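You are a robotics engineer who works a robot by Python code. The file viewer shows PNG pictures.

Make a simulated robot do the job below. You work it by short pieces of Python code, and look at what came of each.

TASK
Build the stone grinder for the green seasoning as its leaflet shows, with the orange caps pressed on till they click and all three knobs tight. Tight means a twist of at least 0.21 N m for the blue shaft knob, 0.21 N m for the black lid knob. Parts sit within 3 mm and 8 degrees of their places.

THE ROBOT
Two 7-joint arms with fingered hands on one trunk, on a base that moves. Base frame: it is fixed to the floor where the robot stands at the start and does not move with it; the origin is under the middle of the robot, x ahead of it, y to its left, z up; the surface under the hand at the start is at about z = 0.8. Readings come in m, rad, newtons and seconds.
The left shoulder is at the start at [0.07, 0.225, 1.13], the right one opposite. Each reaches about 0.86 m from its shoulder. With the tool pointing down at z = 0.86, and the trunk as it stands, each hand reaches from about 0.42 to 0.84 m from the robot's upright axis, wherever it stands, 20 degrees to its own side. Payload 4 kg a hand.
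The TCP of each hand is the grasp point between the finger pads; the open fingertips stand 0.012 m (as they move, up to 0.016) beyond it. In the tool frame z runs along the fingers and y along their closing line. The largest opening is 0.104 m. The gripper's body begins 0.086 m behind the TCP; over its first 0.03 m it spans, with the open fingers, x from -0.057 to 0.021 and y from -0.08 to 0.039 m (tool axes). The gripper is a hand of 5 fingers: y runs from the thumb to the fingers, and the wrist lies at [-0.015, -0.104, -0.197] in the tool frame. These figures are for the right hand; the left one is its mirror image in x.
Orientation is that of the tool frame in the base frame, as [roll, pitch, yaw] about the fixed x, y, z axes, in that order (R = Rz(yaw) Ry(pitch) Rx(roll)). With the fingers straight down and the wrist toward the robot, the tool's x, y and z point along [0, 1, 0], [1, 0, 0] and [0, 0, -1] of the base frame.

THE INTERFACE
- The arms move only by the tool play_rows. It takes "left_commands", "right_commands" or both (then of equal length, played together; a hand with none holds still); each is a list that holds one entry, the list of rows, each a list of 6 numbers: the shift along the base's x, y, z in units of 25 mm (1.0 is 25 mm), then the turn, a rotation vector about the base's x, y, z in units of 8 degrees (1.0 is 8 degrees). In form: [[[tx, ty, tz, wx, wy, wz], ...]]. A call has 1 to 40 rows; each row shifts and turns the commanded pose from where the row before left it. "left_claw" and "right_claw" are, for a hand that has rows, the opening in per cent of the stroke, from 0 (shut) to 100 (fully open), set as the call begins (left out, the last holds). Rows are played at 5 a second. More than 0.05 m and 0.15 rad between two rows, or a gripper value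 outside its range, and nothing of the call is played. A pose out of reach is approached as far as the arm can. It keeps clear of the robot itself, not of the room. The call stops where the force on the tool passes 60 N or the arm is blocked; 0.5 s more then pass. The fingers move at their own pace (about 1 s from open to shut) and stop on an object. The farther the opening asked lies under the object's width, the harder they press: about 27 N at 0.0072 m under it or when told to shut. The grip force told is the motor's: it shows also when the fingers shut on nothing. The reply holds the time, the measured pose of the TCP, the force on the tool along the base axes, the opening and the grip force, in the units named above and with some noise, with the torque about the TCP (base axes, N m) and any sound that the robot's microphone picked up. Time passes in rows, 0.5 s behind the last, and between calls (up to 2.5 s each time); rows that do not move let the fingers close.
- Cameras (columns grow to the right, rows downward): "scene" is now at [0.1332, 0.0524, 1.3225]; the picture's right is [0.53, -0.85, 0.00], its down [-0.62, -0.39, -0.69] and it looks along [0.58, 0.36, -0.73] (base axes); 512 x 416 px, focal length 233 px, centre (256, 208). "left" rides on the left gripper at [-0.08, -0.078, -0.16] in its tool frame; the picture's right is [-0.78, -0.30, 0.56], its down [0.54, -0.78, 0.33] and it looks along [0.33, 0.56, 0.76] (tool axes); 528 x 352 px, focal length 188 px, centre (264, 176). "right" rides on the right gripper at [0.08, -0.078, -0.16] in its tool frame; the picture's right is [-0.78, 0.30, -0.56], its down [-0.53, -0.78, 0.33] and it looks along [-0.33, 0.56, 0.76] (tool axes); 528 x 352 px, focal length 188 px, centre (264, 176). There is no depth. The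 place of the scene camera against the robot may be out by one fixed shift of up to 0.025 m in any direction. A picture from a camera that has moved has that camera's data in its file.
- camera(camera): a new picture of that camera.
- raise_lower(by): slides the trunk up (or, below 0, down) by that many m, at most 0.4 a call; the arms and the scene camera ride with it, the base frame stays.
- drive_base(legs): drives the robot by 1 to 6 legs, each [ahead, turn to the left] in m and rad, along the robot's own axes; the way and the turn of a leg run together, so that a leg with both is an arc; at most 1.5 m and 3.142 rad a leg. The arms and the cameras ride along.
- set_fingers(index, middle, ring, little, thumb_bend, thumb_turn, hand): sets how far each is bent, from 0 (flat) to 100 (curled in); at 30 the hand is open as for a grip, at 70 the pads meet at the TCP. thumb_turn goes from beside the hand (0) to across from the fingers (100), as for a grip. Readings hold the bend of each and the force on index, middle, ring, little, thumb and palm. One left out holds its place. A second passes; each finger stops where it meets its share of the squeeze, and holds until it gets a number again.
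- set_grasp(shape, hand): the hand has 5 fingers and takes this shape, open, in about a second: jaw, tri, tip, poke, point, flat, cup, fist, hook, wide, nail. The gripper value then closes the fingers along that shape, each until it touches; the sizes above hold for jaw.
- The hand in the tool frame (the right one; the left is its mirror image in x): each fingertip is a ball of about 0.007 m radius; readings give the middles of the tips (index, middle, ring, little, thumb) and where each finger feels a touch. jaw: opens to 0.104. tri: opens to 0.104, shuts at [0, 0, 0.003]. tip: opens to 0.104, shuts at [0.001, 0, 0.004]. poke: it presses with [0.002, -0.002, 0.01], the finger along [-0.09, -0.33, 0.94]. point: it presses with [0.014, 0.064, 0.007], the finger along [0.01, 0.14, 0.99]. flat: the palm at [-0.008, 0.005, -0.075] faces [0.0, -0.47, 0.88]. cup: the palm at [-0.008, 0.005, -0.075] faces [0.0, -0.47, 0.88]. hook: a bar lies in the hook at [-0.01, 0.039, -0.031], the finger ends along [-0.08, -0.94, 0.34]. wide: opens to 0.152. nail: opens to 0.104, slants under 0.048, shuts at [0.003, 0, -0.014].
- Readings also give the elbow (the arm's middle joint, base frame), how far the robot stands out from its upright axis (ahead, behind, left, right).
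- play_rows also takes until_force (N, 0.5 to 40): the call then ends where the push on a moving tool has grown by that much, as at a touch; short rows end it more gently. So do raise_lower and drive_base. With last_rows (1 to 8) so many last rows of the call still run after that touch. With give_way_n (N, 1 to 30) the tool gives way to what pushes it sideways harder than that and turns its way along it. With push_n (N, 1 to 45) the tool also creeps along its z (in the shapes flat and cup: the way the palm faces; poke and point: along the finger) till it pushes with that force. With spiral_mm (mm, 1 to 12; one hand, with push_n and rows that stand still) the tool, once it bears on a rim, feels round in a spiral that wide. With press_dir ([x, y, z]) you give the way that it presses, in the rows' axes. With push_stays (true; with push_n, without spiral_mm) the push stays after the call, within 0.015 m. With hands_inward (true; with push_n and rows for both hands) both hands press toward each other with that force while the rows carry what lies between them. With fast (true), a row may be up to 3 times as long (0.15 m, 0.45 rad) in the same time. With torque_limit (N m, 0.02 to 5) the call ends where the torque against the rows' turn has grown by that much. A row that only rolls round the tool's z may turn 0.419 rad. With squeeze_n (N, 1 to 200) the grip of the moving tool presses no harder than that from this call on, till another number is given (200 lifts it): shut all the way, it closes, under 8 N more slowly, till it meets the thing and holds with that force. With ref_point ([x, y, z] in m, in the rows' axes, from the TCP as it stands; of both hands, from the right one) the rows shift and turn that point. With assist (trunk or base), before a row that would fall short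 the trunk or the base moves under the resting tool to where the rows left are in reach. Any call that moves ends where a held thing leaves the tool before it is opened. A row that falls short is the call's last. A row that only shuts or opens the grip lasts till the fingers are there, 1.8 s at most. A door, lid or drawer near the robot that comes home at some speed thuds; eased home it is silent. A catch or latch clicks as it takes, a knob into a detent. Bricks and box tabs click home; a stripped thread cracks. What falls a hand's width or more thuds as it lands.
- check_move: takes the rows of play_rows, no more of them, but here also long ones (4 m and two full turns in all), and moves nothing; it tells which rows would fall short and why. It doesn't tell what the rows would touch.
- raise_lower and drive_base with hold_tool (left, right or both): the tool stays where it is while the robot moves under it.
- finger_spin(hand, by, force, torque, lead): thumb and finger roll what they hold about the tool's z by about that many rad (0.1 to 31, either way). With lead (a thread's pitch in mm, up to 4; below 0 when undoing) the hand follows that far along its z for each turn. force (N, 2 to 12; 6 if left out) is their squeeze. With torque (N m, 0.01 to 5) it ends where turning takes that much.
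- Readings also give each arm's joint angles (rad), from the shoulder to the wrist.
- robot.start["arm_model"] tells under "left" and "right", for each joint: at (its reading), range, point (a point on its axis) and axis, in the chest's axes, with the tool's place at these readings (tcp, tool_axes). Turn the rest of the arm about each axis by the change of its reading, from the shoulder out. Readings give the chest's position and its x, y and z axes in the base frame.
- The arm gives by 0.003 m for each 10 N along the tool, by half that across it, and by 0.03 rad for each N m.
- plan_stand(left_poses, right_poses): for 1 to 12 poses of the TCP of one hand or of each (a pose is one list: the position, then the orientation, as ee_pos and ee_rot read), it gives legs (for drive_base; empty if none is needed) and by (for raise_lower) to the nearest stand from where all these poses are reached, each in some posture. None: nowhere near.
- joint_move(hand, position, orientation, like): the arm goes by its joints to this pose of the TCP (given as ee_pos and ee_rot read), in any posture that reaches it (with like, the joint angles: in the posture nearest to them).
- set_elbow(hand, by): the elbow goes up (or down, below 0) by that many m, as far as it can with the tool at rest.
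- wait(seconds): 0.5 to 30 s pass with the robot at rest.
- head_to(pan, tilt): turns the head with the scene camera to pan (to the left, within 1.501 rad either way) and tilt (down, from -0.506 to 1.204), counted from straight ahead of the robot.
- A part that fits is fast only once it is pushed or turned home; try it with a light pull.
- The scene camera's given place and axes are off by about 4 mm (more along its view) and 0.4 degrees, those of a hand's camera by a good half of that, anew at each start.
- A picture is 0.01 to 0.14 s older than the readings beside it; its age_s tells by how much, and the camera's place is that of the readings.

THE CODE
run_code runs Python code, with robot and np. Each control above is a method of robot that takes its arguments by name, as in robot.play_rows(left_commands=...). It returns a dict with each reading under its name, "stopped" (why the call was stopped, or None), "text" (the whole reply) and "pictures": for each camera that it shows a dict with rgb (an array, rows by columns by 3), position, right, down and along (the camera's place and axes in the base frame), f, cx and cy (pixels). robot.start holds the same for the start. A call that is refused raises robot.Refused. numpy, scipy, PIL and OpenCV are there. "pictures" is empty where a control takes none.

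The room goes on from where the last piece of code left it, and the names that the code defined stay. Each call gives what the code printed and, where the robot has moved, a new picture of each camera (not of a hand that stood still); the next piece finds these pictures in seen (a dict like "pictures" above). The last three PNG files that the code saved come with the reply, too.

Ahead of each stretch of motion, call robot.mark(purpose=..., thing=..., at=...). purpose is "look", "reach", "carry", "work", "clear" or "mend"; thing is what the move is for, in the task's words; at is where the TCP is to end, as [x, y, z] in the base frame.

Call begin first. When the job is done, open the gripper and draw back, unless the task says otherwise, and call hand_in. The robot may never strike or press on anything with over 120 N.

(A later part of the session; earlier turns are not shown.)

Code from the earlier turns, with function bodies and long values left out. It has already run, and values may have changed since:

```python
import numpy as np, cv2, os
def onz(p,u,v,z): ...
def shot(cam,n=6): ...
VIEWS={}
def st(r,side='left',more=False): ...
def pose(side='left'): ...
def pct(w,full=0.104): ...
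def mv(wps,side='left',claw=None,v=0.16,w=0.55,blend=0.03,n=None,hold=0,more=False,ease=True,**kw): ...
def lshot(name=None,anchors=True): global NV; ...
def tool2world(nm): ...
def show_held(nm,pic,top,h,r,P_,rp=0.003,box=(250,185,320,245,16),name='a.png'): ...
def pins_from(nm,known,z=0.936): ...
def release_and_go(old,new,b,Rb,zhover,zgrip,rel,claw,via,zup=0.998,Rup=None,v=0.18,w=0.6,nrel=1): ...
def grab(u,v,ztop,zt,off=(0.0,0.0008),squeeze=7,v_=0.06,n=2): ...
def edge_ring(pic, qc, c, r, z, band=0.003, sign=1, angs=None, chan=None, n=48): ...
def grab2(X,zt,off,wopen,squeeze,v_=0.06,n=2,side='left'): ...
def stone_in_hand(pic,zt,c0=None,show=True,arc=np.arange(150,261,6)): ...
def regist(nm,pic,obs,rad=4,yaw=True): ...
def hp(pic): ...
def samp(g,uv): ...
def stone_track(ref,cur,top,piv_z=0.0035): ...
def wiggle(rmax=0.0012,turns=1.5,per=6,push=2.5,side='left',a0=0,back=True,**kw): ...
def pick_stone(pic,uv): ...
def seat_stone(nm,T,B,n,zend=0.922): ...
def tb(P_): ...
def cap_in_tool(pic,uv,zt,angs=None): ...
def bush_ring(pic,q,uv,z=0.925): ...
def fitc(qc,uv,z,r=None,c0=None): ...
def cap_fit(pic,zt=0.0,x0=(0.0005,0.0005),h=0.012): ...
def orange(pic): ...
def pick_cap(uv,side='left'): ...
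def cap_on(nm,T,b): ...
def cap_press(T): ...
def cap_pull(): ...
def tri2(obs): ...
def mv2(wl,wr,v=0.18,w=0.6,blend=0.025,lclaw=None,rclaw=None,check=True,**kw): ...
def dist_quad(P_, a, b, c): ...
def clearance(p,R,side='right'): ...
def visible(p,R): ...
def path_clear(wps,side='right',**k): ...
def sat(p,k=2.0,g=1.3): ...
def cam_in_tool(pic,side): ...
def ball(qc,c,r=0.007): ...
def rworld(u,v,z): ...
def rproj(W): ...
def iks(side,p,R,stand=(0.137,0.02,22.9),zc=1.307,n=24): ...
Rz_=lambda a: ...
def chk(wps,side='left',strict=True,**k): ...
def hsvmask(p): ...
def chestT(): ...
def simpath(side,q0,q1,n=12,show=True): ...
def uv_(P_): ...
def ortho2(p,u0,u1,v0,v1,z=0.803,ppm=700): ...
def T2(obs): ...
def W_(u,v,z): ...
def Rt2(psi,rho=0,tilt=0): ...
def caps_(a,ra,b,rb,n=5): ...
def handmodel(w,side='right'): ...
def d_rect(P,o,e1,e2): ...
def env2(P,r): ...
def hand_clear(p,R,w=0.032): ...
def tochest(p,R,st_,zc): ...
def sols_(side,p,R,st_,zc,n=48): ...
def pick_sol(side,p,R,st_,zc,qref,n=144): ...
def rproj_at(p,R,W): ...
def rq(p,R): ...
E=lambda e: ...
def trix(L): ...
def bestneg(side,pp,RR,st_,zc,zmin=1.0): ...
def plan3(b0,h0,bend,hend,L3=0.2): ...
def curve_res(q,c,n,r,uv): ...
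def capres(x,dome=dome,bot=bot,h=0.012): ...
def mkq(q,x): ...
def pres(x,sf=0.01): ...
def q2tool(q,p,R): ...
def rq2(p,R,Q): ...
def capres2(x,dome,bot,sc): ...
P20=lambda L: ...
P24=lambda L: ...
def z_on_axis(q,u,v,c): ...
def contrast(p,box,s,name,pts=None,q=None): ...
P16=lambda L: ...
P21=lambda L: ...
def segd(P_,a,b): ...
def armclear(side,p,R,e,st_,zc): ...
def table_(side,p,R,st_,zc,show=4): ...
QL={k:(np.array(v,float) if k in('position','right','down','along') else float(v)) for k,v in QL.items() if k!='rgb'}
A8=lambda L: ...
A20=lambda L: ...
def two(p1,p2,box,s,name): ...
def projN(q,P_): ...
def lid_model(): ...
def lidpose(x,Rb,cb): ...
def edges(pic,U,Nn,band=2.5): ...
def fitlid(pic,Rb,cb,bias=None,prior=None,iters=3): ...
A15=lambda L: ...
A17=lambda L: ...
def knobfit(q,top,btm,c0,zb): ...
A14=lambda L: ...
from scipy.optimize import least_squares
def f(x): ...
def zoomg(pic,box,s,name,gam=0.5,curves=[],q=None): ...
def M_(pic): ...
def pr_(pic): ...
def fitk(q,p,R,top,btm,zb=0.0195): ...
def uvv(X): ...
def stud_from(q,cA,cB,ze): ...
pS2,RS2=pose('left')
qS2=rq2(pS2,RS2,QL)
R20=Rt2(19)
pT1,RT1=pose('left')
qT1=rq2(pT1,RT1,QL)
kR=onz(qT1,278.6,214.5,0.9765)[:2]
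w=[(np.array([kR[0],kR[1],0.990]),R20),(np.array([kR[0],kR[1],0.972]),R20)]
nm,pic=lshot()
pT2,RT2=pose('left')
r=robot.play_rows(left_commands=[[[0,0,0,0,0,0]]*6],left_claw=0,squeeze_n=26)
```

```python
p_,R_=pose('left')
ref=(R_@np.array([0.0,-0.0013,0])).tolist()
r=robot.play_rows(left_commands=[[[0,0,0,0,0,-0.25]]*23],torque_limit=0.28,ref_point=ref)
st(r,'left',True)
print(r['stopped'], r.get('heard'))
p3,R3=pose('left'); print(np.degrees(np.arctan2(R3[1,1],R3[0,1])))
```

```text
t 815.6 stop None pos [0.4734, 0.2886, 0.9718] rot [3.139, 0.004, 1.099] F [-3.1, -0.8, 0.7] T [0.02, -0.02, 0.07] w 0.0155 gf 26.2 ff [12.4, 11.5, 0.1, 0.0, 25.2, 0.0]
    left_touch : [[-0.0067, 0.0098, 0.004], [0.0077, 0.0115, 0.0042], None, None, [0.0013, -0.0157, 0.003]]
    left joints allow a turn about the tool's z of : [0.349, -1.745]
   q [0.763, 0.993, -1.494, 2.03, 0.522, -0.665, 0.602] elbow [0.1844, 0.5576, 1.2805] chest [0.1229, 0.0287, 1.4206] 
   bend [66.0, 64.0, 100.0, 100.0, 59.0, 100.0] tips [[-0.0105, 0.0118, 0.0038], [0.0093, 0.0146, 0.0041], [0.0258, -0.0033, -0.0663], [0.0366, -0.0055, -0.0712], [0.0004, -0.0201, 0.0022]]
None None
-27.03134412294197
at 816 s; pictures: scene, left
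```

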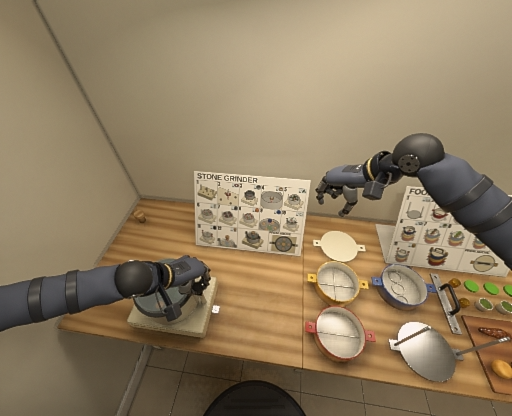

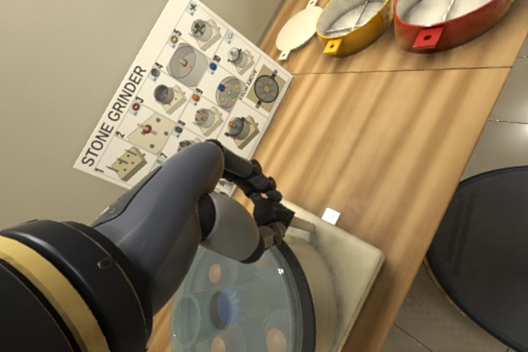

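```python
def stroke(back=48,fwd=23,lim=0.28):
    n=int(round(back/8))
    rows=[[0,0,0,0,0,0]]*2+[[0,0,0,0,0,back/8/n]]*n
    r=robot.play_rows(left_commands=[rows],left_claw=pct(0.038)); st(r,'left')
    r=robot.play_rows(left_commands=[[[0,0,0,0,0,0]]*5],left_claw=0,squeeze_n=26); st(r,'left',True)
    t=r['left_touch']
    if t[0] is None or t[1] is None or t[4] is None: 
        print('not three touches'); return r
    P=np.array([t[0][:2],t[1][:2],t[4][:2]])
    s=least_squares(lambda c: np.linalg.norm(P-c,axis=1)-0.0132,[0,0]); c=np.clip(s.x,-0.002,0.002); print('centre',s.x)
    p_,R_=pose('left')
    ref=(R_@np.array([c[0]*0.7,c[1]*0.7,0])).tolist()
    r=robot.play_rows(left_commands=[[[0,0,0,0,0,-0.25]]*fwd],torque_limit=lim,ref_point=ref); st(r,'left',True)
    p3,R3=pose('left'); print(r['stopped'], r.get('heard'),'psi',np.degrees(np.arctan2(R3[1,1],R3[0,1])))
    return r
r=stroke(47,23)
```

```text
t 818.5 stop None pos [0.4746, 0.2888, 0.9712] rot [-3.14, 0.006, 1.918] F [-0.5, -0.1, 0.7] T [0.01, -0.01, 0.0] w 0.0385 gf 0.0 ff [0.1, 0.1, 0.1, 0.0, 0.0, 0.0]
    left joints allow a turn about the tool's z of : [1.222, -0.873]
t 820.5 stop None pos [0.4738, 0.2882, 0.9721] rot [-3.138, 0.004, 1.914] F [-0.8, -2.5, -0.5] T [0.02, -0.03, -0.05] w 0.0183 gf 18.2 ff [6.1, 9.0, 0.1, 0.1, 16.1, 0.0]
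    left_mean force : [0.38, -0.75, -0.06]
    left_touch : [[-0.0055, 0.0095, 0.0044], [0.0084, 0.013, 0.0039], None, None, [0.0009, -0.012, 0.003]]
    right_mean force : [0.04, -0.02, 0.23]
    left joints allow a turn about the tool's z of : [1.222, -0.873]
   q [0.483, 0.791, -1.262, 2.11, 0.058, -1.34, 1.389] elbow [0.1816, 0.5102, 1.2077] chest [0.1228, 0.0286, 1.4216] 
   bend [65.0, 62.0, 100.0, 100.0, 62.0, 100.0] tips [[-0.0093, 0.013, 0.0039], [0.0091, 0.018, 0.0035], [0.0252, -0.0061, -0.0633], [0.035, -0.0068, -0.0688], [-0.0002, -0.0179, 0.0026]]
centre [0.0043 0.0006]
t 825.5 stop None pos [0.4699, 0.2883, 0.9714] rot [-3.139, 0.001, 1.12] F [-4.6, -0.7, 0.3] T [-0.05, -0.01, 0.09] w 0.0154 gf 26.2 ff [8.2, 13.9, 0.0, 0.0, 26.0, 0.1]
    left_touch : [[-0.0067, 0.009, 0.0043], [0.007, 0.0122, 0.004], None, None, [0.0, -0.0127, 0.0026]]
    left joints allow a turn about the tool's z of : [0.524, -1.745]
   q [0.749, 0.991, -1.482, 2.035, 0.503, -0.686, 0.627] elbow [0.1832, 0.5581, 1.2761] chest [0.1225, 0.0282, 1.4216] 
   bend [66.0, 63.0, 100.0, 100.0, 62.0, 100.0] tips [[-0.01, 0.012, 0.0043], [0.0085, 0.017, 0.0033], [0.0255, -0.0041, -0.0653], [0.0368, -0.0059, -0.0696], [-0.0008, -0.0182, 0.0037]]
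None None psi -25.82887549376431
at 826 s; pictures: scene
```

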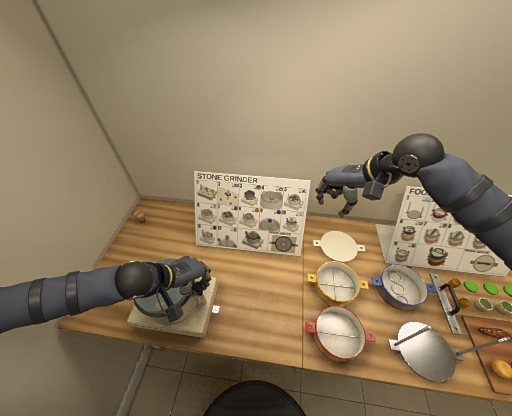

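```python
def stroke(back=48,fwd=23,lim=0.28):
    n=int(round(back/8))
    rows=[[0,0,0,0,0,0]]*2+[[0.0012/0.025/n,0,0,0,0,back/8/n]]*n
    r=robot.play_rows(left_commands=[rows],left_claw=pct(0.038)); st(r,'left')
    r=robot.play_rows(left_commands=[[[0,0,0,0,0,0]]*5],left_claw=0,squeeze_n=26); st(r,'left',True)
    t=r['left_touch']
    if t[0] is None or t[1] is None or t[4] is None: 
        print('not three touches'); return r
    r=robot.play_rows(left_commands=[[[-0.0012/0.025/fwd,0,0,0,0,-0.25]]*fwd],torque_limit=lim); st(r,'left',True)
    p3,R3=pose('left'); print(r['stopped'], r.get('heard'),'psi',np.degrees(np.arctan2(R3[1,1],R3[0,1])))
    return r
r=stroke(46,24)
```

```text
t 829.2 stop None pos [0.4741, 0.2897, 0.9718] rot [-3.141, 0.006, 1.925] F [-0.5, 0.1, 0.4] T [0.01, 0.02, -0.02] w 0.0383 gf 0.1 ff [0.0, 0.0, 0.1, 0.0, 0.0, 0.0]
    left joints allow a turn about the tool's z of : [1.222, -0.873]
t 831.1 stop None pos [0.4739, 0.2893, 0.9715] rot [3.14, 0.003, 1.921] F [-0.3, -1.6, -0.1] T [0.01, -0.01, 0.03] w 0.0189 gf 18.4 ff [7.2, 9.1, 0.1, 0.1, 16.6, 0.0]
    left_mean force : [0.13, -0.39, 0.03]
    left_touch : [[-0.0067, 0.0101, 0.0041], [0.0063, 0.013, 0.0043], None, None, [-0.0002, -0.0148, 0.0035]]
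    right_mean force : [-0.05, 0.16, 0.17]
    left joints allow a turn about the tool's z of : [1.222, -0.873]
   q [0.475, 0.789, -1.25, 2.114, 0.052, -1.347, 1.388] elbow [0.1812, 0.5091, 1.2029] chest [0.1219, 0.0278, 1.4216] 
   bend [65.0, 62.0, 100.0, 100.0, 61.0, 100.0] tips [[-0.0089, 0.0131, 0.0041], [0.0088, 0.017, 0.0035], [0.0252, -0.0071, -0.0623], [0.0363, -0.0078, -0.0676], [-0.0016, -0.0192, 0.0028]]
t 836.4 stop None pos [0.4715, 0.2883, 0.9714] rot [-3.138, 0.002, 1.079] F [-4.7, -2.8, 1.0] T [-0.02, 0.03, 0.08] w 0.0165 gf 26.1 ff [8.4, 13.8, 0.1, 0.1, 25.9, 0.0]
    left_touch : [[-0.0072, 0.0078, 0.0037], [0.0082, 0.0133, 0.004], None, None, [0.0026, -0.0145, 0.0033]]
    left joints allow a turn about the tool's z of : [0.349, -1.745]
   q [0.759, 0.995, -1.489, 2.026, 0.55, -0.658, 0.56] elbow [0.1853, 0.5552, 1.2784] chest [0.1226, 0.028, 1.4217] 
   bend [67.0, 63.0, 100.0, 100.0, 61.0, 100.0] tips [[-0.009, 0.0122, 0.0035], [0.0096, 0.0165, 0.0036], [0.0251, -0.0056, -0.0652], [0.0368, -0.0058, -0.0702], [0.0, -0.0181, 0.0031]]
None None psi -28.178265594656864
at 836 s; pictures: scene
```

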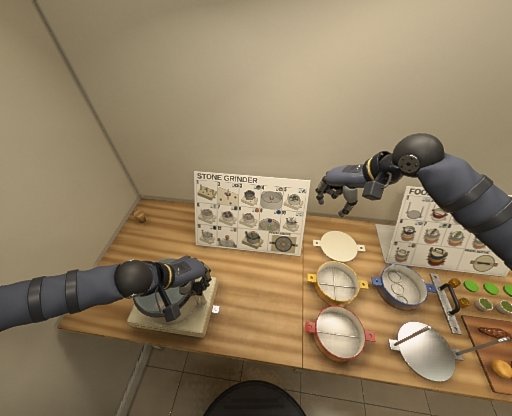

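```python
def stroke(back=48,fwd=48,lim=0.26):
    n=4
    rows=[[0,0,0,0,0,0]]*2+[[0.002/0.025/n,0.0008/0.025/n,0,0,0,back/8/n]]*n
    n=int(np.ceil(back/8.4)); rows=[[0,0,0,0,0,0]]*1+[[0.002/0.025/n,0.0008/0.025/n,0,0,0,back/8/n]]*n
    rows=[[0,0,0,0,0,0]]+rows
    r=robot.play_rows(left_commands=[rows],left_claw=pct(0.038)); st(r,'left')
    r=robot.play_rows(left_commands=[[[0,0,0,0,0,0]]*4],left_claw=0,squeeze_n=26); st(r,'left')
    t=r['left_touch']; print('   ',t,r['left_mean force'])
    if t[0] is None or t[1] is None or t[4] is None: 
        print('not three touches'); return r
    m=int(round(fwd/3.2))
    r=robot.play_rows(left_commands=[[[-0.002/0.025/m,-0.0008/0.025/m,0,0,0,-fwd/8/m]]*m],torque_limit=lim); st(r,'left')
    p3,R3=pose('left'); print('  ->',r['stopped'], r.get('heard'),'psi',np.degrees(np.arctan2(R3[1,1],R3[0,1])))
    return r
def stroke_first():
    return stroke(48,48)
# the first return stroke undoes the 1.2 mm shift of the last one only
rows=[[0,0,0,0,0,0]]*2+[[0.0012/0.025/6,0,0,0,0,1.0]]*6
r=robot.play_rows(left_commands=[rows],left_claw=pct(0.038)); st(r,'left')
r=robot.play_rows(left_commands=[[[0,0,0,0,0,0]]*4],left_claw=0,squeeze_n=26); st(r,'left'); print(r['left_touch'],r['left_mean force'])
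m=15
r=robot.play_rows(left_commands=[[[-0.002/0.025/m,-0.0008/0.025/m,0,0,0,-48/8/m]]*m],torque_limit=0.26); st(r,'left',True)
print(r['stopped'],r.get('heard'))
if r['stopped'] is None and r['left_ft_torque'][2]<0.13:
    r=stroke()
```

```text
t 840.5 stop None pos [0.4763, 0.2881, 0.9706] rot [-3.14, 0.006, 1.921] F [0.4, -0.2, -0.3] T [0.0, -0.03, 0.04] w 0.0378 gf 0.1 ff [0.0, 0.0, 0.0, 0.0, 0.0, 0.0]
    left joints allow a turn about the tool's z of : [1.222, -0.873]
t 842.3 stop None pos [0.4749, 0.2898, 0.9718] rot [-3.14, 0.004, 1.917] F [-1.5, -1.7, 0.1] T [-0.04, -0.01, -0.07] w 0.016 gf 25.5 ff [9.7, 12.1, 0.0, 0.1, 23.1, 0.1]
    left_mean force : [-0.18, -0.46, -0.13]
    left_touch : [[-0.007, 0.0077, 0.0034], [0.0073, 0.0112, 0.0032], None, None, [-0.0004, -0.0151, 0.0032]]
    right_mean force : [0.07, 0.02, 0.13]
    left joints allow a turn about the tool's z of : [1.222, -0.873]
[[-0.007, 0.0077, 0.0034], [0.0073, 0.0112, 0.0032], None, None, [-0.0004, -0.0151, 0.0032]] [-0.18, -0.46, -0.13]
t 845.8 stop None pos [0.4741, 0.2868, 0.9704] rot [3.141, -0.003, 1.083] F [-3.8, -1.8, -0.2] T [0.0, 0.01, 0.07] w 0.0148 gf 25.8 ff [11.8, 15.6, 0.0, 0.0, 25.9, 0.0]
    left_touch : [[-0.0064, 0.0069, 0.0026], [0.0068, 0.0108, 0.0039], None, None, [-0.0003, -0.016, 0.0031]]
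    left joints allow a turn about the tool's z of : [3.665, -1.745]
   q [0.749, 0.988, -1.478, 2.025, 0.534, -0.665, 0.569] elbow [0.184, 0.5546, 1.2741] chest [0.123, 0.0268, 1.422] 
   bend [68.0, 64.0, 100.0, 100.0, 60.0, 100.0] tips [[-0.009, 0.0099, 0.0028], [0.0077, 0.0154, 0.0044], [0.0246, -0.0039, -0.066], [0.037, -0.006, -0.0699], [-0.002, -0.0188, 0.0027]]
None None
t 848.7 stop None pos [0.476, 0.2885, 0.9714] rot [3.142, -0.002, 1.916] F [-0.1, 0.1, -0.1] T [0.0, 0.03, 0.02] w 0.0385 gf 0.1 ff [0.0, 0.1, 0.0, 0.0, 0.0, 0.0]
    left joints allow a turn about the tool's z of : [1.222, -0.873]
t 850.7 stop None pos [0.4761, 0.288, 0.9709] rot [3.142, -0.002, 1.917] F [0.5, -0.1, 0.3] T [0.03, -0.03, 0.05] w 0.0165 gf 22.3 ff [7.6, 10.7, 0.0, 0.1, 16.8, 0.1]
    left_mean force : [0.39, -0.18, -0.1]
    left_touch : [[-0.0076, 0.0076, 0.0037], [0.0075, 0.0119, 0.004], None, None, [0.0013, -0.015, 0.0029]]
    right_mean force : [-0.06, 0.12, -0.16]
    left joints allow a turn about the tool's z of : [1.222, -0.873]
    [[-0.0076, 0.0076, 0.0037], [0.0075, 0.0119, 0.004], None, None, [0.0013, -0.015, 0.0029]] [0.39, -0.18, -0.1]
t 854.2 stop None pos [0.4713, 0.2841, 0.972] rot [3.141, 0.004, 1.083] F [-6.9, -1.3, -0.7] T [-0.01, -0.06, 0.18] w 0.0152 gf 25.9 ff [6.3, 15.0, 0.0, 0.1, 24.1, 0.0]
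    left_touch : [[-0.0045, 0.0051, 0.0018], [0.0086, 0.0127, 0.0036], None, None, [0.001, -0.0144, 0.0029]]
    left joints allow a turn about the tool's z of : [3.665, -1.745]
  -> None None psi -27.94853496148051
at 854 s; pictures: scene, left
```

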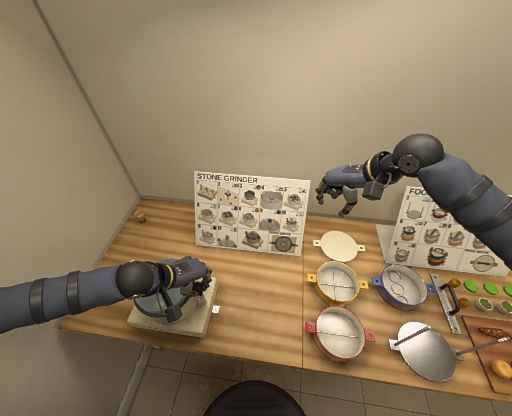

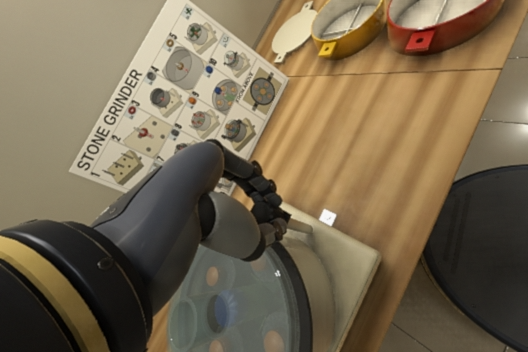

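```python
n=6
rows=[[0,0,0,0,0,0]]*2+[[0.0012/0.025/n,0.0016/0.025/n,0,0,0,46/8/n]]*n
r=robot.play_rows(left_commands=[rows],left_claw=pct(0.038)); st(r,'left'); Tfree=r['left_ft_torque']
r=robot.play_rows(left_commands=[[[0,0,0,0,0,0]]*5],left_claw=0,squeeze_n=27); st(r,'left'); print(r['left_touch'],r['left_mean force'])
t=r['left_touch']
if not (t[0] is None or t[1] is None or t[4] is None):
    m=20
    r=robot.play_rows(left_commands=[[[-0.0008/0.025/m,0,0,0,0,-0.25]]*m],torque_limit=0.27); st(r,'left',True)
    p3,R3=pose('left'); print('  ->',r['stopped'], r.get('heard'),'psi',np.degrees(np.arctan2(R3[1,1],R3[0,1])))
```

```text
t 857.5 stop None pos [0.4759, 0.2889, 0.9721] rot [-3.139, 0.0, 1.884] F [0.2, 0.5, 0.3] T [0.02, 0.0, 0.0] w 0.0385 gf 0.1 ff [0.1, 0.1, 0.1, 0.0, 0.1, 0.0]
    left joints allow a turn about the tool's z of : [1.222, -1.396]
t 859.6 stop None pos [0.4756, 0.2877, 0.9713] rot [-3.139, 0.0, 1.882] F [0.1, -1.7, 0.3] T [0.01, -0.02, 0.05] w 0.0174 gf 25.5 ff [9.0, 10.0, 0.0, 0.1, 17.9, 0.1]
    left_mean force : [0.15, -0.69, 0.19]
    left_touch : [[-0.0055, 0.0078, 0.0044], [0.007, 0.0116, 0.0037], None, None, [0.0013, -0.0139, 0.0038]]
    right_mean force : [0.11, -0.06, -0.06]
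    left joints allow a turn about the tool's z of : [1.222, -1.396]
[[-0.0055, 0.0078, 0.0044], [0.007, 0.0116, 0.0037], None, None, [0.0013, -0.0139, 0.0038]] [0.15, -0.69, 0.19]
t 864.2 stop None pos [0.4728, 0.2853, 0.9714] rot [-3.141, 0.004, 1.187] F [-6.7, -4.1, 0.0] T [-0.02, 0.02, 0.12] w 0.016 gf 26.7 ff [9.5, 15.2, 0.0, 0.0, 27.7, 0.0]
    left_touch : [[-0.0055, 0.0069, 0.0034], [0.0074, 0.0117, 0.0034], None, None, [0.0019, -0.0135, 0.0018]]
    left joints allow a turn about the tool's z of : [0.524, -2.094]
   q [0.681, 0.976, -1.412, 2.047, 0.443, -0.74, 0.695] elbow [0.1761, 0.5534, 1.2673] chest [0.1224, 0.0267, 1.4216] 
   bend [68.0, 64.0, 100.0, 100.0, 60.0, 100.0] tips [[-0.0077, 0.0108, 0.0027], [0.0084, 0.0162, 0.003], [0.0252, -0.0039, -0.0646], [0.0372, -0.0048, -0.0703], [-0.0005, -0.0188, 0.0027]]
  -> None None psi -21.990045543822617
at 864 s; pictures: scene, left
```

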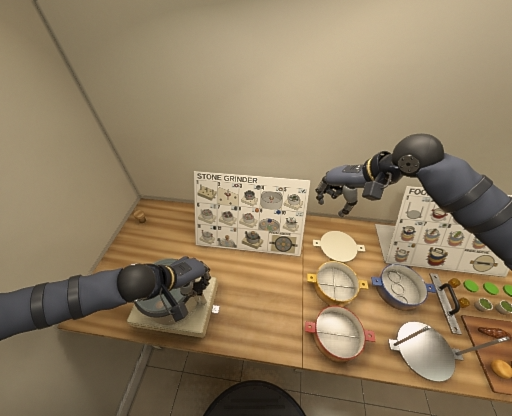

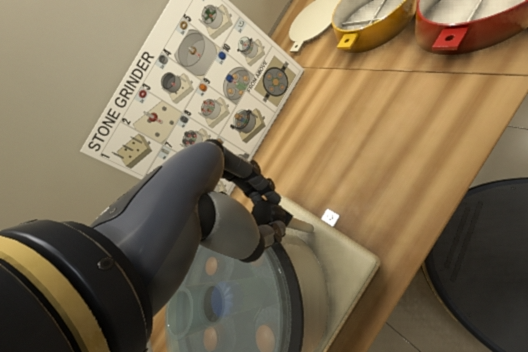

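```python
pa=shot('left',12)
r=robot.play_rows(left_commands=[[[-0.001/0.025/4,-0.001/0.025/4,0,0,0,-0.28]]*4+[[0,0,0,0,0,0]]*3],torque_limit=0.17); st(r,'left',True)
print(r['stopped'],r.get('heard'))
pb=shot('left',12)
zoomg(pa,(245,185,300,235),18,'c1.png',0.35)
zoomg(pb,(245,185,300,235),18,'c2.png',0.35)
```

```text
t 865.7 stop None pos [0.4716, 0.2857, 0.971] rot [-3.14, 0.003, 1.036] F [-7.6, -2.0, 0.7] T [-0.05, 0.03, 0.12] w 0.0151 gf 27.0 ff [7.5, 15.0, 0.1, 0.0, 27.6, 0.0]
    left_mean force : [-7.83, -2.05, 0.21]
    left_touch : [[-0.0058, 0.0055, 0.0029], [0.0069, 0.0118, 0.0034], None, None, [0.0034, -0.0145, 0.002]]
    right_mean force : [0.04, -0.35, -0.06]
    left joints allow a turn about the tool's z of : [0.349, -2.269]
   q [0.764, 0.991, -1.489, 2.012, 0.604, -0.639, 0.482] elbow [0.184, 0.5593, 1.2804] chest [0.1222, 0.0283, 1.4213] 
   bend [69.0, 64.0, 100.0, 100.0, 62.0, 100.0] tips [[-0.0084, 0.01, 0.0028], [0.0084, 0.0158, 0.0031], [0.0252, -0.0039, -0.0646], [0.0372, -0.0048, -0.0703], [0.0023, -0.0192, 0.0019]]
None None
at 866 s; pictures: scene, left, c1.png, c2.png
```

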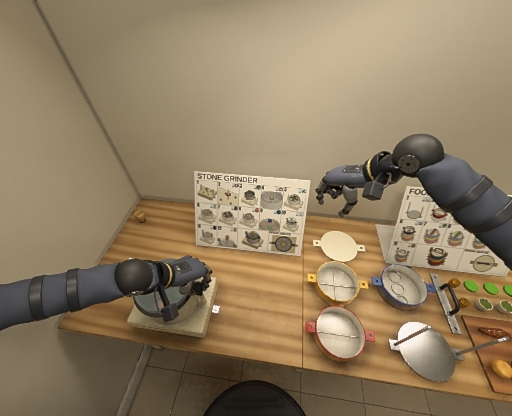

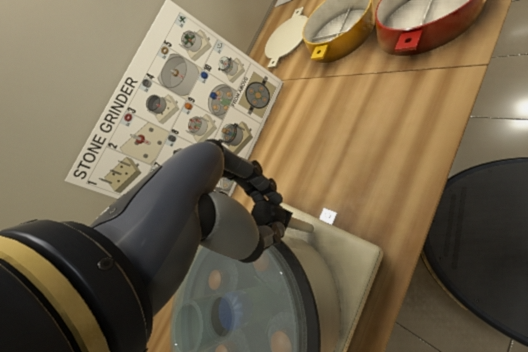

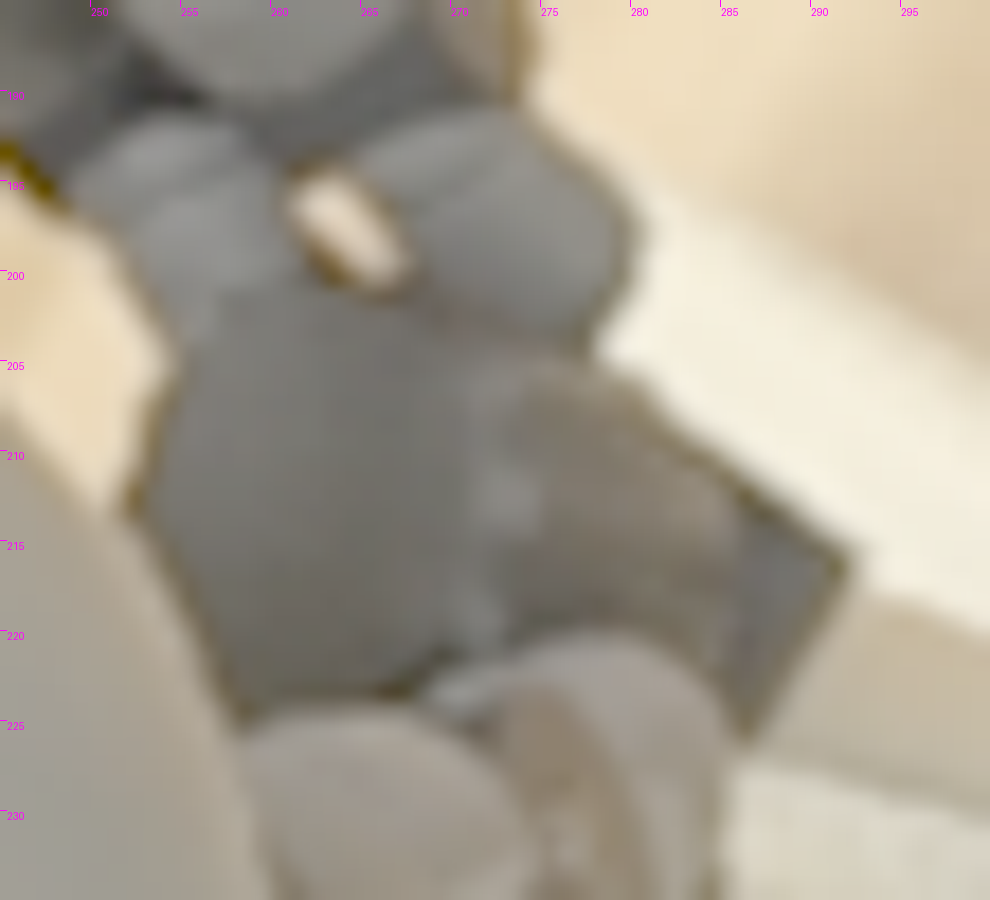

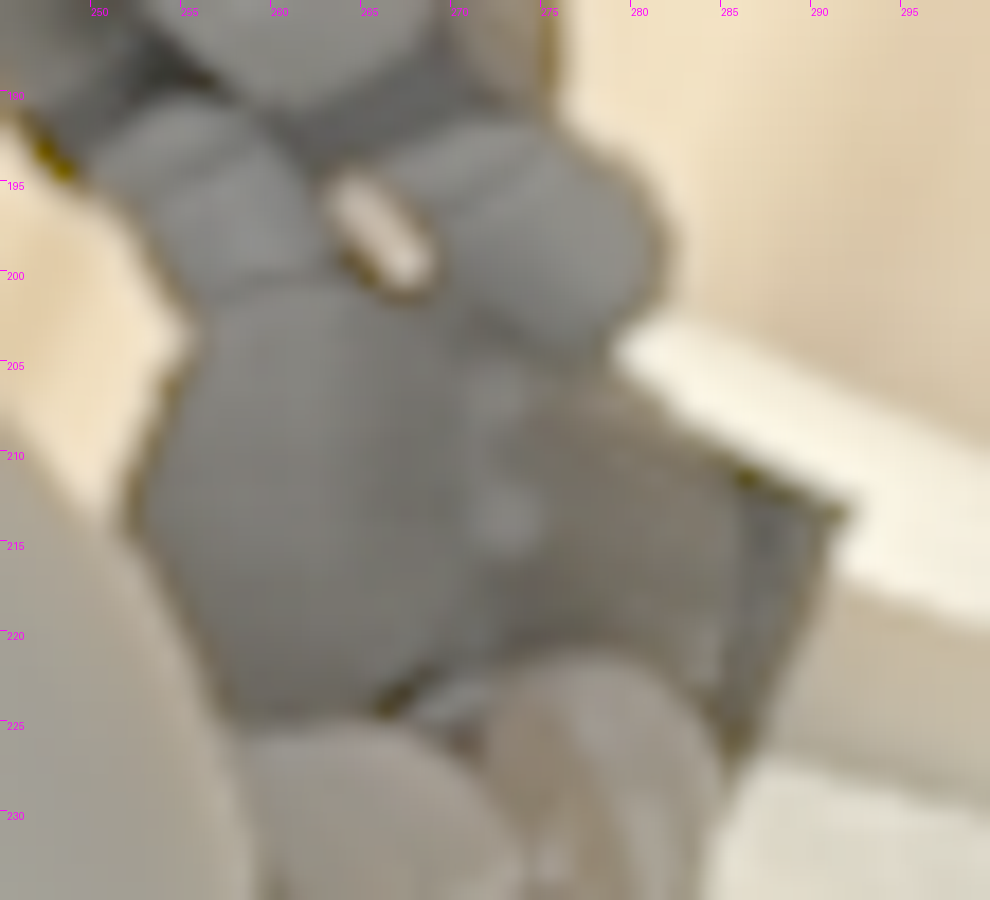

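```python
def stroke2(back,fwd,shift=(0,0),lim=0.26):
    n=int(np.ceil(back/8.4))
    rows=[[0,0,0,0,0,0]]*2+[[shift[0]/0.025/n,shift[1]/0.025/n,0,0,0,back/8/n]]*n
    r=robot.play_rows(left_commands=[rows],left_claw=pct(0.038)); st(r,'left')
    r=robot.play_rows(left_commands=[[[0,0,0,0,0,0]]*4],left_claw=0,squeeze_n=26); st(r,'left')
    t=r['left_touch']
    if t[0] is None or t[1] is None or t[4] is None: 
        print('not three touches'); return r
    m=int(round(fwd/3.0))
    r=robot.play_rows(left_commands=[[[0,0,0,0,0,-fwd/8/m]]*m],torque_limit=lim); st(r,'left')
    p3,R3=pose('left'); print('  ->',r['stopped'], r.get('heard'),'psi',np.degrees(np.arctan2(R3[1,1],R3[0,1])), r['left_fingertips'][4])
    return r
r=stroke2(50,47,(0.0008,0.0015))
```

```text
t 869.0 stop None pos [0.4763, 0.2888, 0.9715] rot [-3.14, 0.001, 1.899] F [1.0, 0.1, -0.6] T [0.01, -0.02, -0.02] w 0.039 gf 0.2 ff [0.1, 0.0, 0.0, 0.0, 0.0, 0.0]
    left joints allow a turn about the tool's z of : [4.538, -1.396]
t 870.8 stop None pos [0.4763, 0.2885, 0.9711] rot [-3.14, 0.0, 1.897] F [0.6, -0.5, 0.3] T [0.01, 0.01, 0.0] w 0.0173 gf 26.3 ff [7.8, 10.2, 0.0, 0.0, 16.5, 0.1]
    left_mean force : [0.27, -0.39, -0.11]
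    left_touch : [[-0.0066, 0.0085, 0.0039], [0.0075, 0.0116, 0.0039], None, None, [0.001, -0.0166, 0.0032]]
    right_mean force : [0.03, 0.18, -0.15]
    left joints allow a turn about the tool's z of : [4.538, -1.396]
t 874.4 stop None pos [0.4728, 0.2853, 0.9708] rot [3.135, 0.002, 1.083] F [-6.1, -4.1, -0.5] T [-0.04, 0.0, 0.16] w 0.0161 gf 25.8 ff [12.1, 15.3, 0.1, 0.0, 24.8, 0.0]
    left_touch : [[-0.0051, 0.0069, 0.0033], [0.008, 0.0118, 0.0042], None, None, [0.003, -0.015, 0.0017]]
    left joints allow a turn about the tool's z of : [3.665, -1.745]
  -> None None psi -27.947915314437477 [0.0004, -0.0201, 0.0016]
at 874 s; pictures: scene
```

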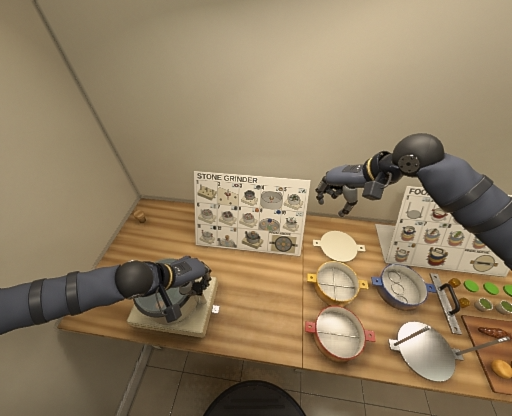

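```python
r=stroke2(47,47,(-0.0004,0.0))
if r['stopped'] is None and r['left_ft_torque'][2]<0.22:
    r=stroke2(47,47,(0,0))
```

```text
t 878.0 stop None pos [0.4753, 0.2894, 0.972] rot [3.141, 0.004, 1.9] F [-0.3, 0.1, 0.3] T [-0.03, 0.02, -0.03] w 0.0382 gf 0.0 ff [0.0, 0.1, 0.0, 0.0, 0.0, 0.0]
    left joints allow a turn about the tool's z of : [4.538, -1.396]
t 879.9 stop None pos [0.475, 0.2892, 0.9716] rot [3.139, 0.002, 1.898] F [-0.8, 0.0, 0.2] T [0.02, -0.01, 0.0] w 0.0189 gf 18.8 ff [7.0, 8.7, 0.0, 0.0, 16.4, 0.0]
    left_mean force : [0.06, 0.13, 0.12]
    left_touch : [[-0.0067, 0.0105, 0.0032], [0.0072, 0.0125, 0.0038], None, None, [-0.0004, -0.0138, 0.0032]]
    right_mean force : [0.06, 0.05, 0.15]
    left joints allow a turn about the tool's z of : [4.538, -1.396]
t 883.6 stop None pos [0.4722, 0.2876, 0.9722] rot [3.139, 0.003, 1.086] F [-5.2, -2.4, -0.7] T [0.01, 0.02, 0.12] w 0.0166 gf 26.8 ff [10.5, 15.4, 0.0, 0.0, 27.7, 0.0]
    left_touch : [[-0.0052, 0.0094, 0.0036], [0.0079, 0.012, 0.003], None, None, [0.0, -0.0141, 0.0027]]
    left joints allow a turn about the tool's z of : [3.665, -1.745]
  -> None None psi -27.77633780413724 [-0.0011, -0.0181, 0.0033]
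t 886.9 stop None pos [0.4747, 0.2881, 0.9718] rot [3.138, 0.005, 1.901] F [0.5, 0.1, 0.4] T [-0.02, 0.04, 0.02] w 0.0381 gf 0.1 ff [0.1, 0.1, 0.0, 0.0, 0.0, 0.0]
    left joints allow a turn about the tool's z of : [4.538, -1.396]
t 888.8 stop None pos [0.4742, 0.2878, 0.9713] rot [3.138, 0.003, 1.899] F [0.0, -1.7, -0.1] T [0.03, 0.03, 0.08] w 0.0174 gf 26.3 ff [9.3, 10.4, 0.1, 0.0, 18.9, 0.1]
    left_mean force : [-0.08, -0.2, 0.15]
    left_touch : [[-0.0077, 0.0091, 0.0046], [0.0068, 0.0123, 0.004], None, None, [0.0011, -0.0144, 0.0028]]
    right_mean force : [0.19, -0.01, 0.02]
    left joints allow a turn about the tool's z of : [4.538, -1.396]
t 892.5 stop None pos [0.4717, 0.2851, 0.9718] rot [-3.139, 0.004, 1.079] F [-8.2, -5.4, 1.0] T [-0.03, 0.0, 0.09] w 0.0158 gf 25.9 ff [7.9, 13.2, 0.0, 0.1, 25.3, 0.1]
    left_touch : [[-0.0054, 0.0069, 0.002], [0.0102, 0.012, 0.003], None, None, [-0.0001, -0.0134, 0.0021]]
    left joints allow a turn about the tool's z of : [3.665, -1.745]
  -> None None psi -28.178448097564747 [-0.0012, -0.0178, 0.0029]
at 892 s; pictures: scene
```

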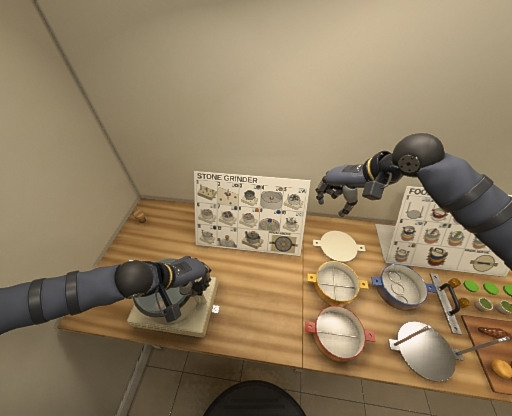

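```python
robot.mark(purpose='work',thing='black lid knob (right post): light pull to check the thread',at=[0.472,0.286,0.975])
pa=shot('left',12); pA,RA=pose('left')
r=robot.play_rows(left_commands=[[[0,0,0.03,0,0,0]]*5+[[0,0,0,0,0,0]]*3],until_force=5); st(r,'left',True)
print(r['stopped'],r.get('heard'))
pb=shot('left',12)
zoomg(pa,(245,185,300,235),18,'c1.png',0.35)
zoomg(pb,(245,185,300,235),18,'c2.png',0.35)
```

```text
t 894.2 stop stopped in row 6 (left hand): the force on the tool changed by as much as was asked; the commanded pose now lies on the row's line, as far along as the tool got pos [0.4701, 0.2843, 0.9705] rot [-3.139, 0.01, 1.079] F [-2.9, -3.2, -0.2] T [-0.02, -0.04, 0.16] w 0.0159 gf 26.2 ff [5.4, 15.5, 0.1, 0.1, 23.9, 0.0]
    left_touch : [[-0.0053, 0.0065, 0.003], [0.0099, 0.0128, 0.0028], None, None, [0.0016, -0.0134, 0.0021]]
    left joints allow a turn about the tool's z of : [3.665, -1.745]
    stopped in row 6 (left hand) : the force on the tool changed by as much as was asked; the commanded pose now lies on the row's line, as far along as the tool got
   q [0.721, 0.99, -1.447, 2.033, 0.553, -0.677, 0.545] elbow [0.1809, 0.5567, 1.2743] chest [0.1241, 0.029, 1.4213] 
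   bend [69.0, 63.0, 100.0, 100.0, 62.0, 100.0] tips [[-0.0085, 0.0088, 0.0028], [0.011, 0.017, 0.0031], [0.0248, -0.0049, -0.0649], [0.0371, -0.0042, -0.0706], [0.0021, -0.0168, 0.0019]]
stopped in row 6 (left hand): the force on the tool changed by as much as was asked; the commanded pose now lies on the row's line, as far along as the tool got None
at 894 s; pictures: scene, c1.png, c2.png
```

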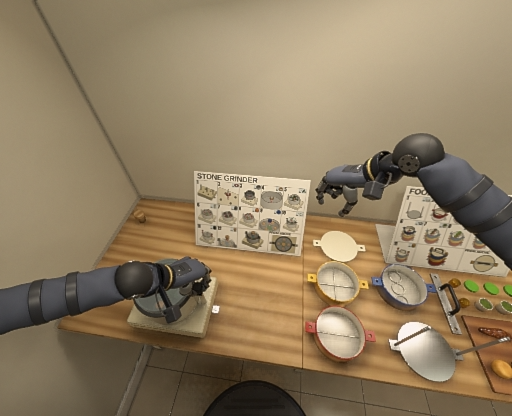

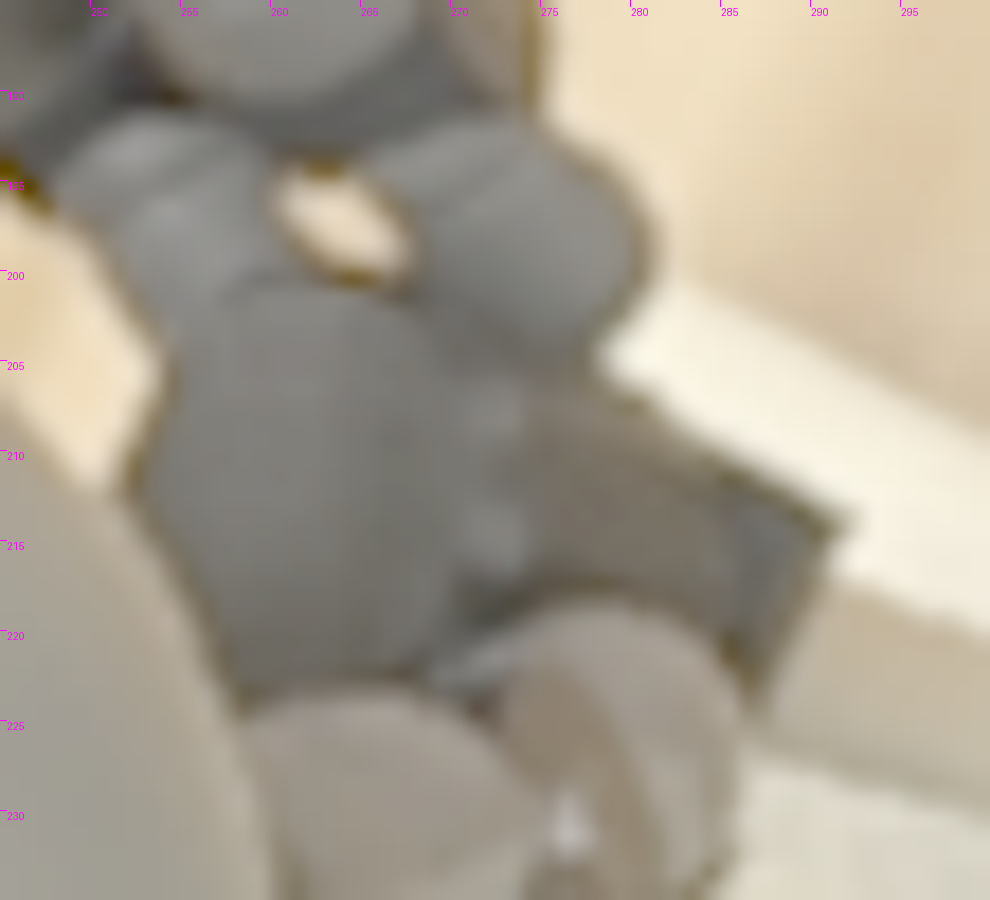

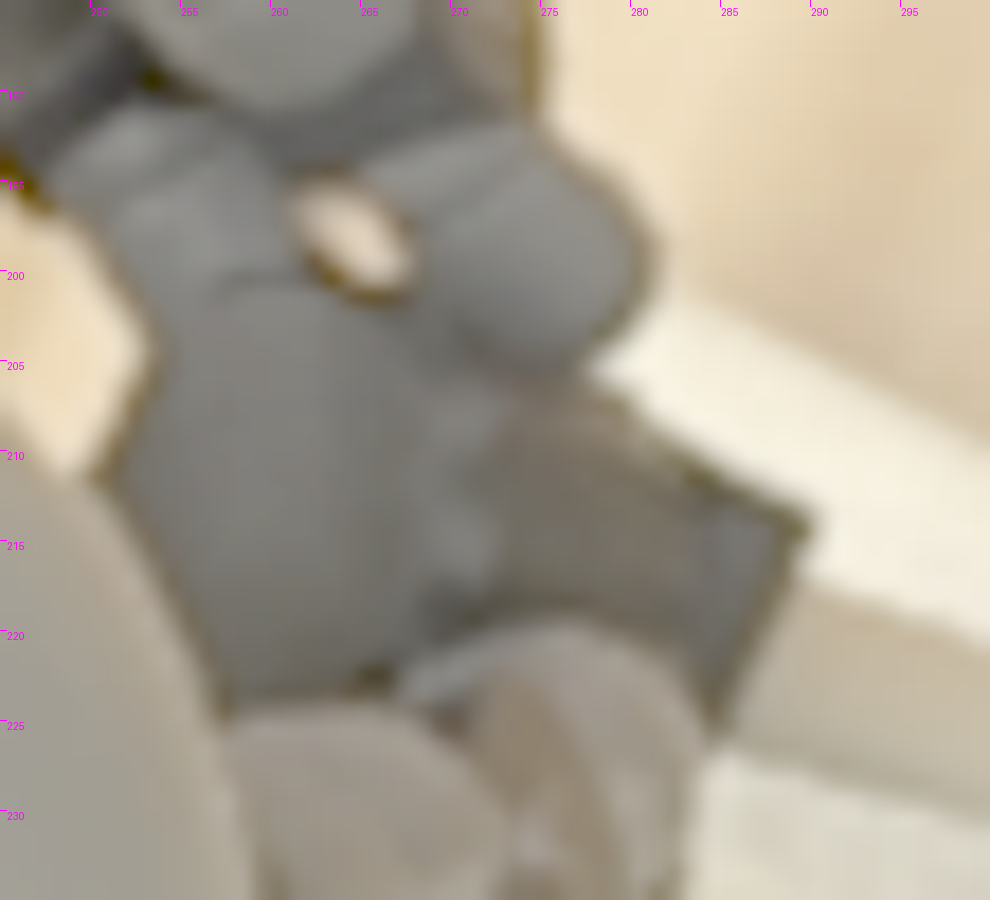

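```python
robot.mark(purpose='work',thing='black lid knob (right post): tighten',at=[0.4742,0.289,0.972])
kT2=[k for k in VIEWS if k.startswith('L')][-1]; print(kT2)
n=6
rows=[[0,0,0,0,0,0]]*2+[[0.0012/0.025/n,0.002/0.025/n,0.001/0.025/n,0,0,47/8/n]]*n
r=robot.play_rows(left_commands=[rows],left_claw=pct(0.040)); st(r,'left')
pn=shot('left',12); pN,RN=pose('left'); qN=rq2(pN,RN,QL)
zoomg(VIEWS[kT2]['p'],(248,190,298,236),19,'c1.png',0.4)
zoomg(pn,(248,190,298,236),19,'c2.png',0.4)
```

```text
L79
t 898.0 stop None pos [0.4723, 0.2881, 0.9728] rot [-3.135, 0.01, 1.902] F [-0.3, 0.6, -0.5] T [0.03, -0.01, -0.02] w 0.041 gf 0.1 ff [0.0, 0.1, 0.0, 0.1, 0.1, 0.1]
    left joints allow a turn about the tool's z of : [4.538, -1.396]
at 898 s; pictures: scene, left, c1.png, c2.png
```

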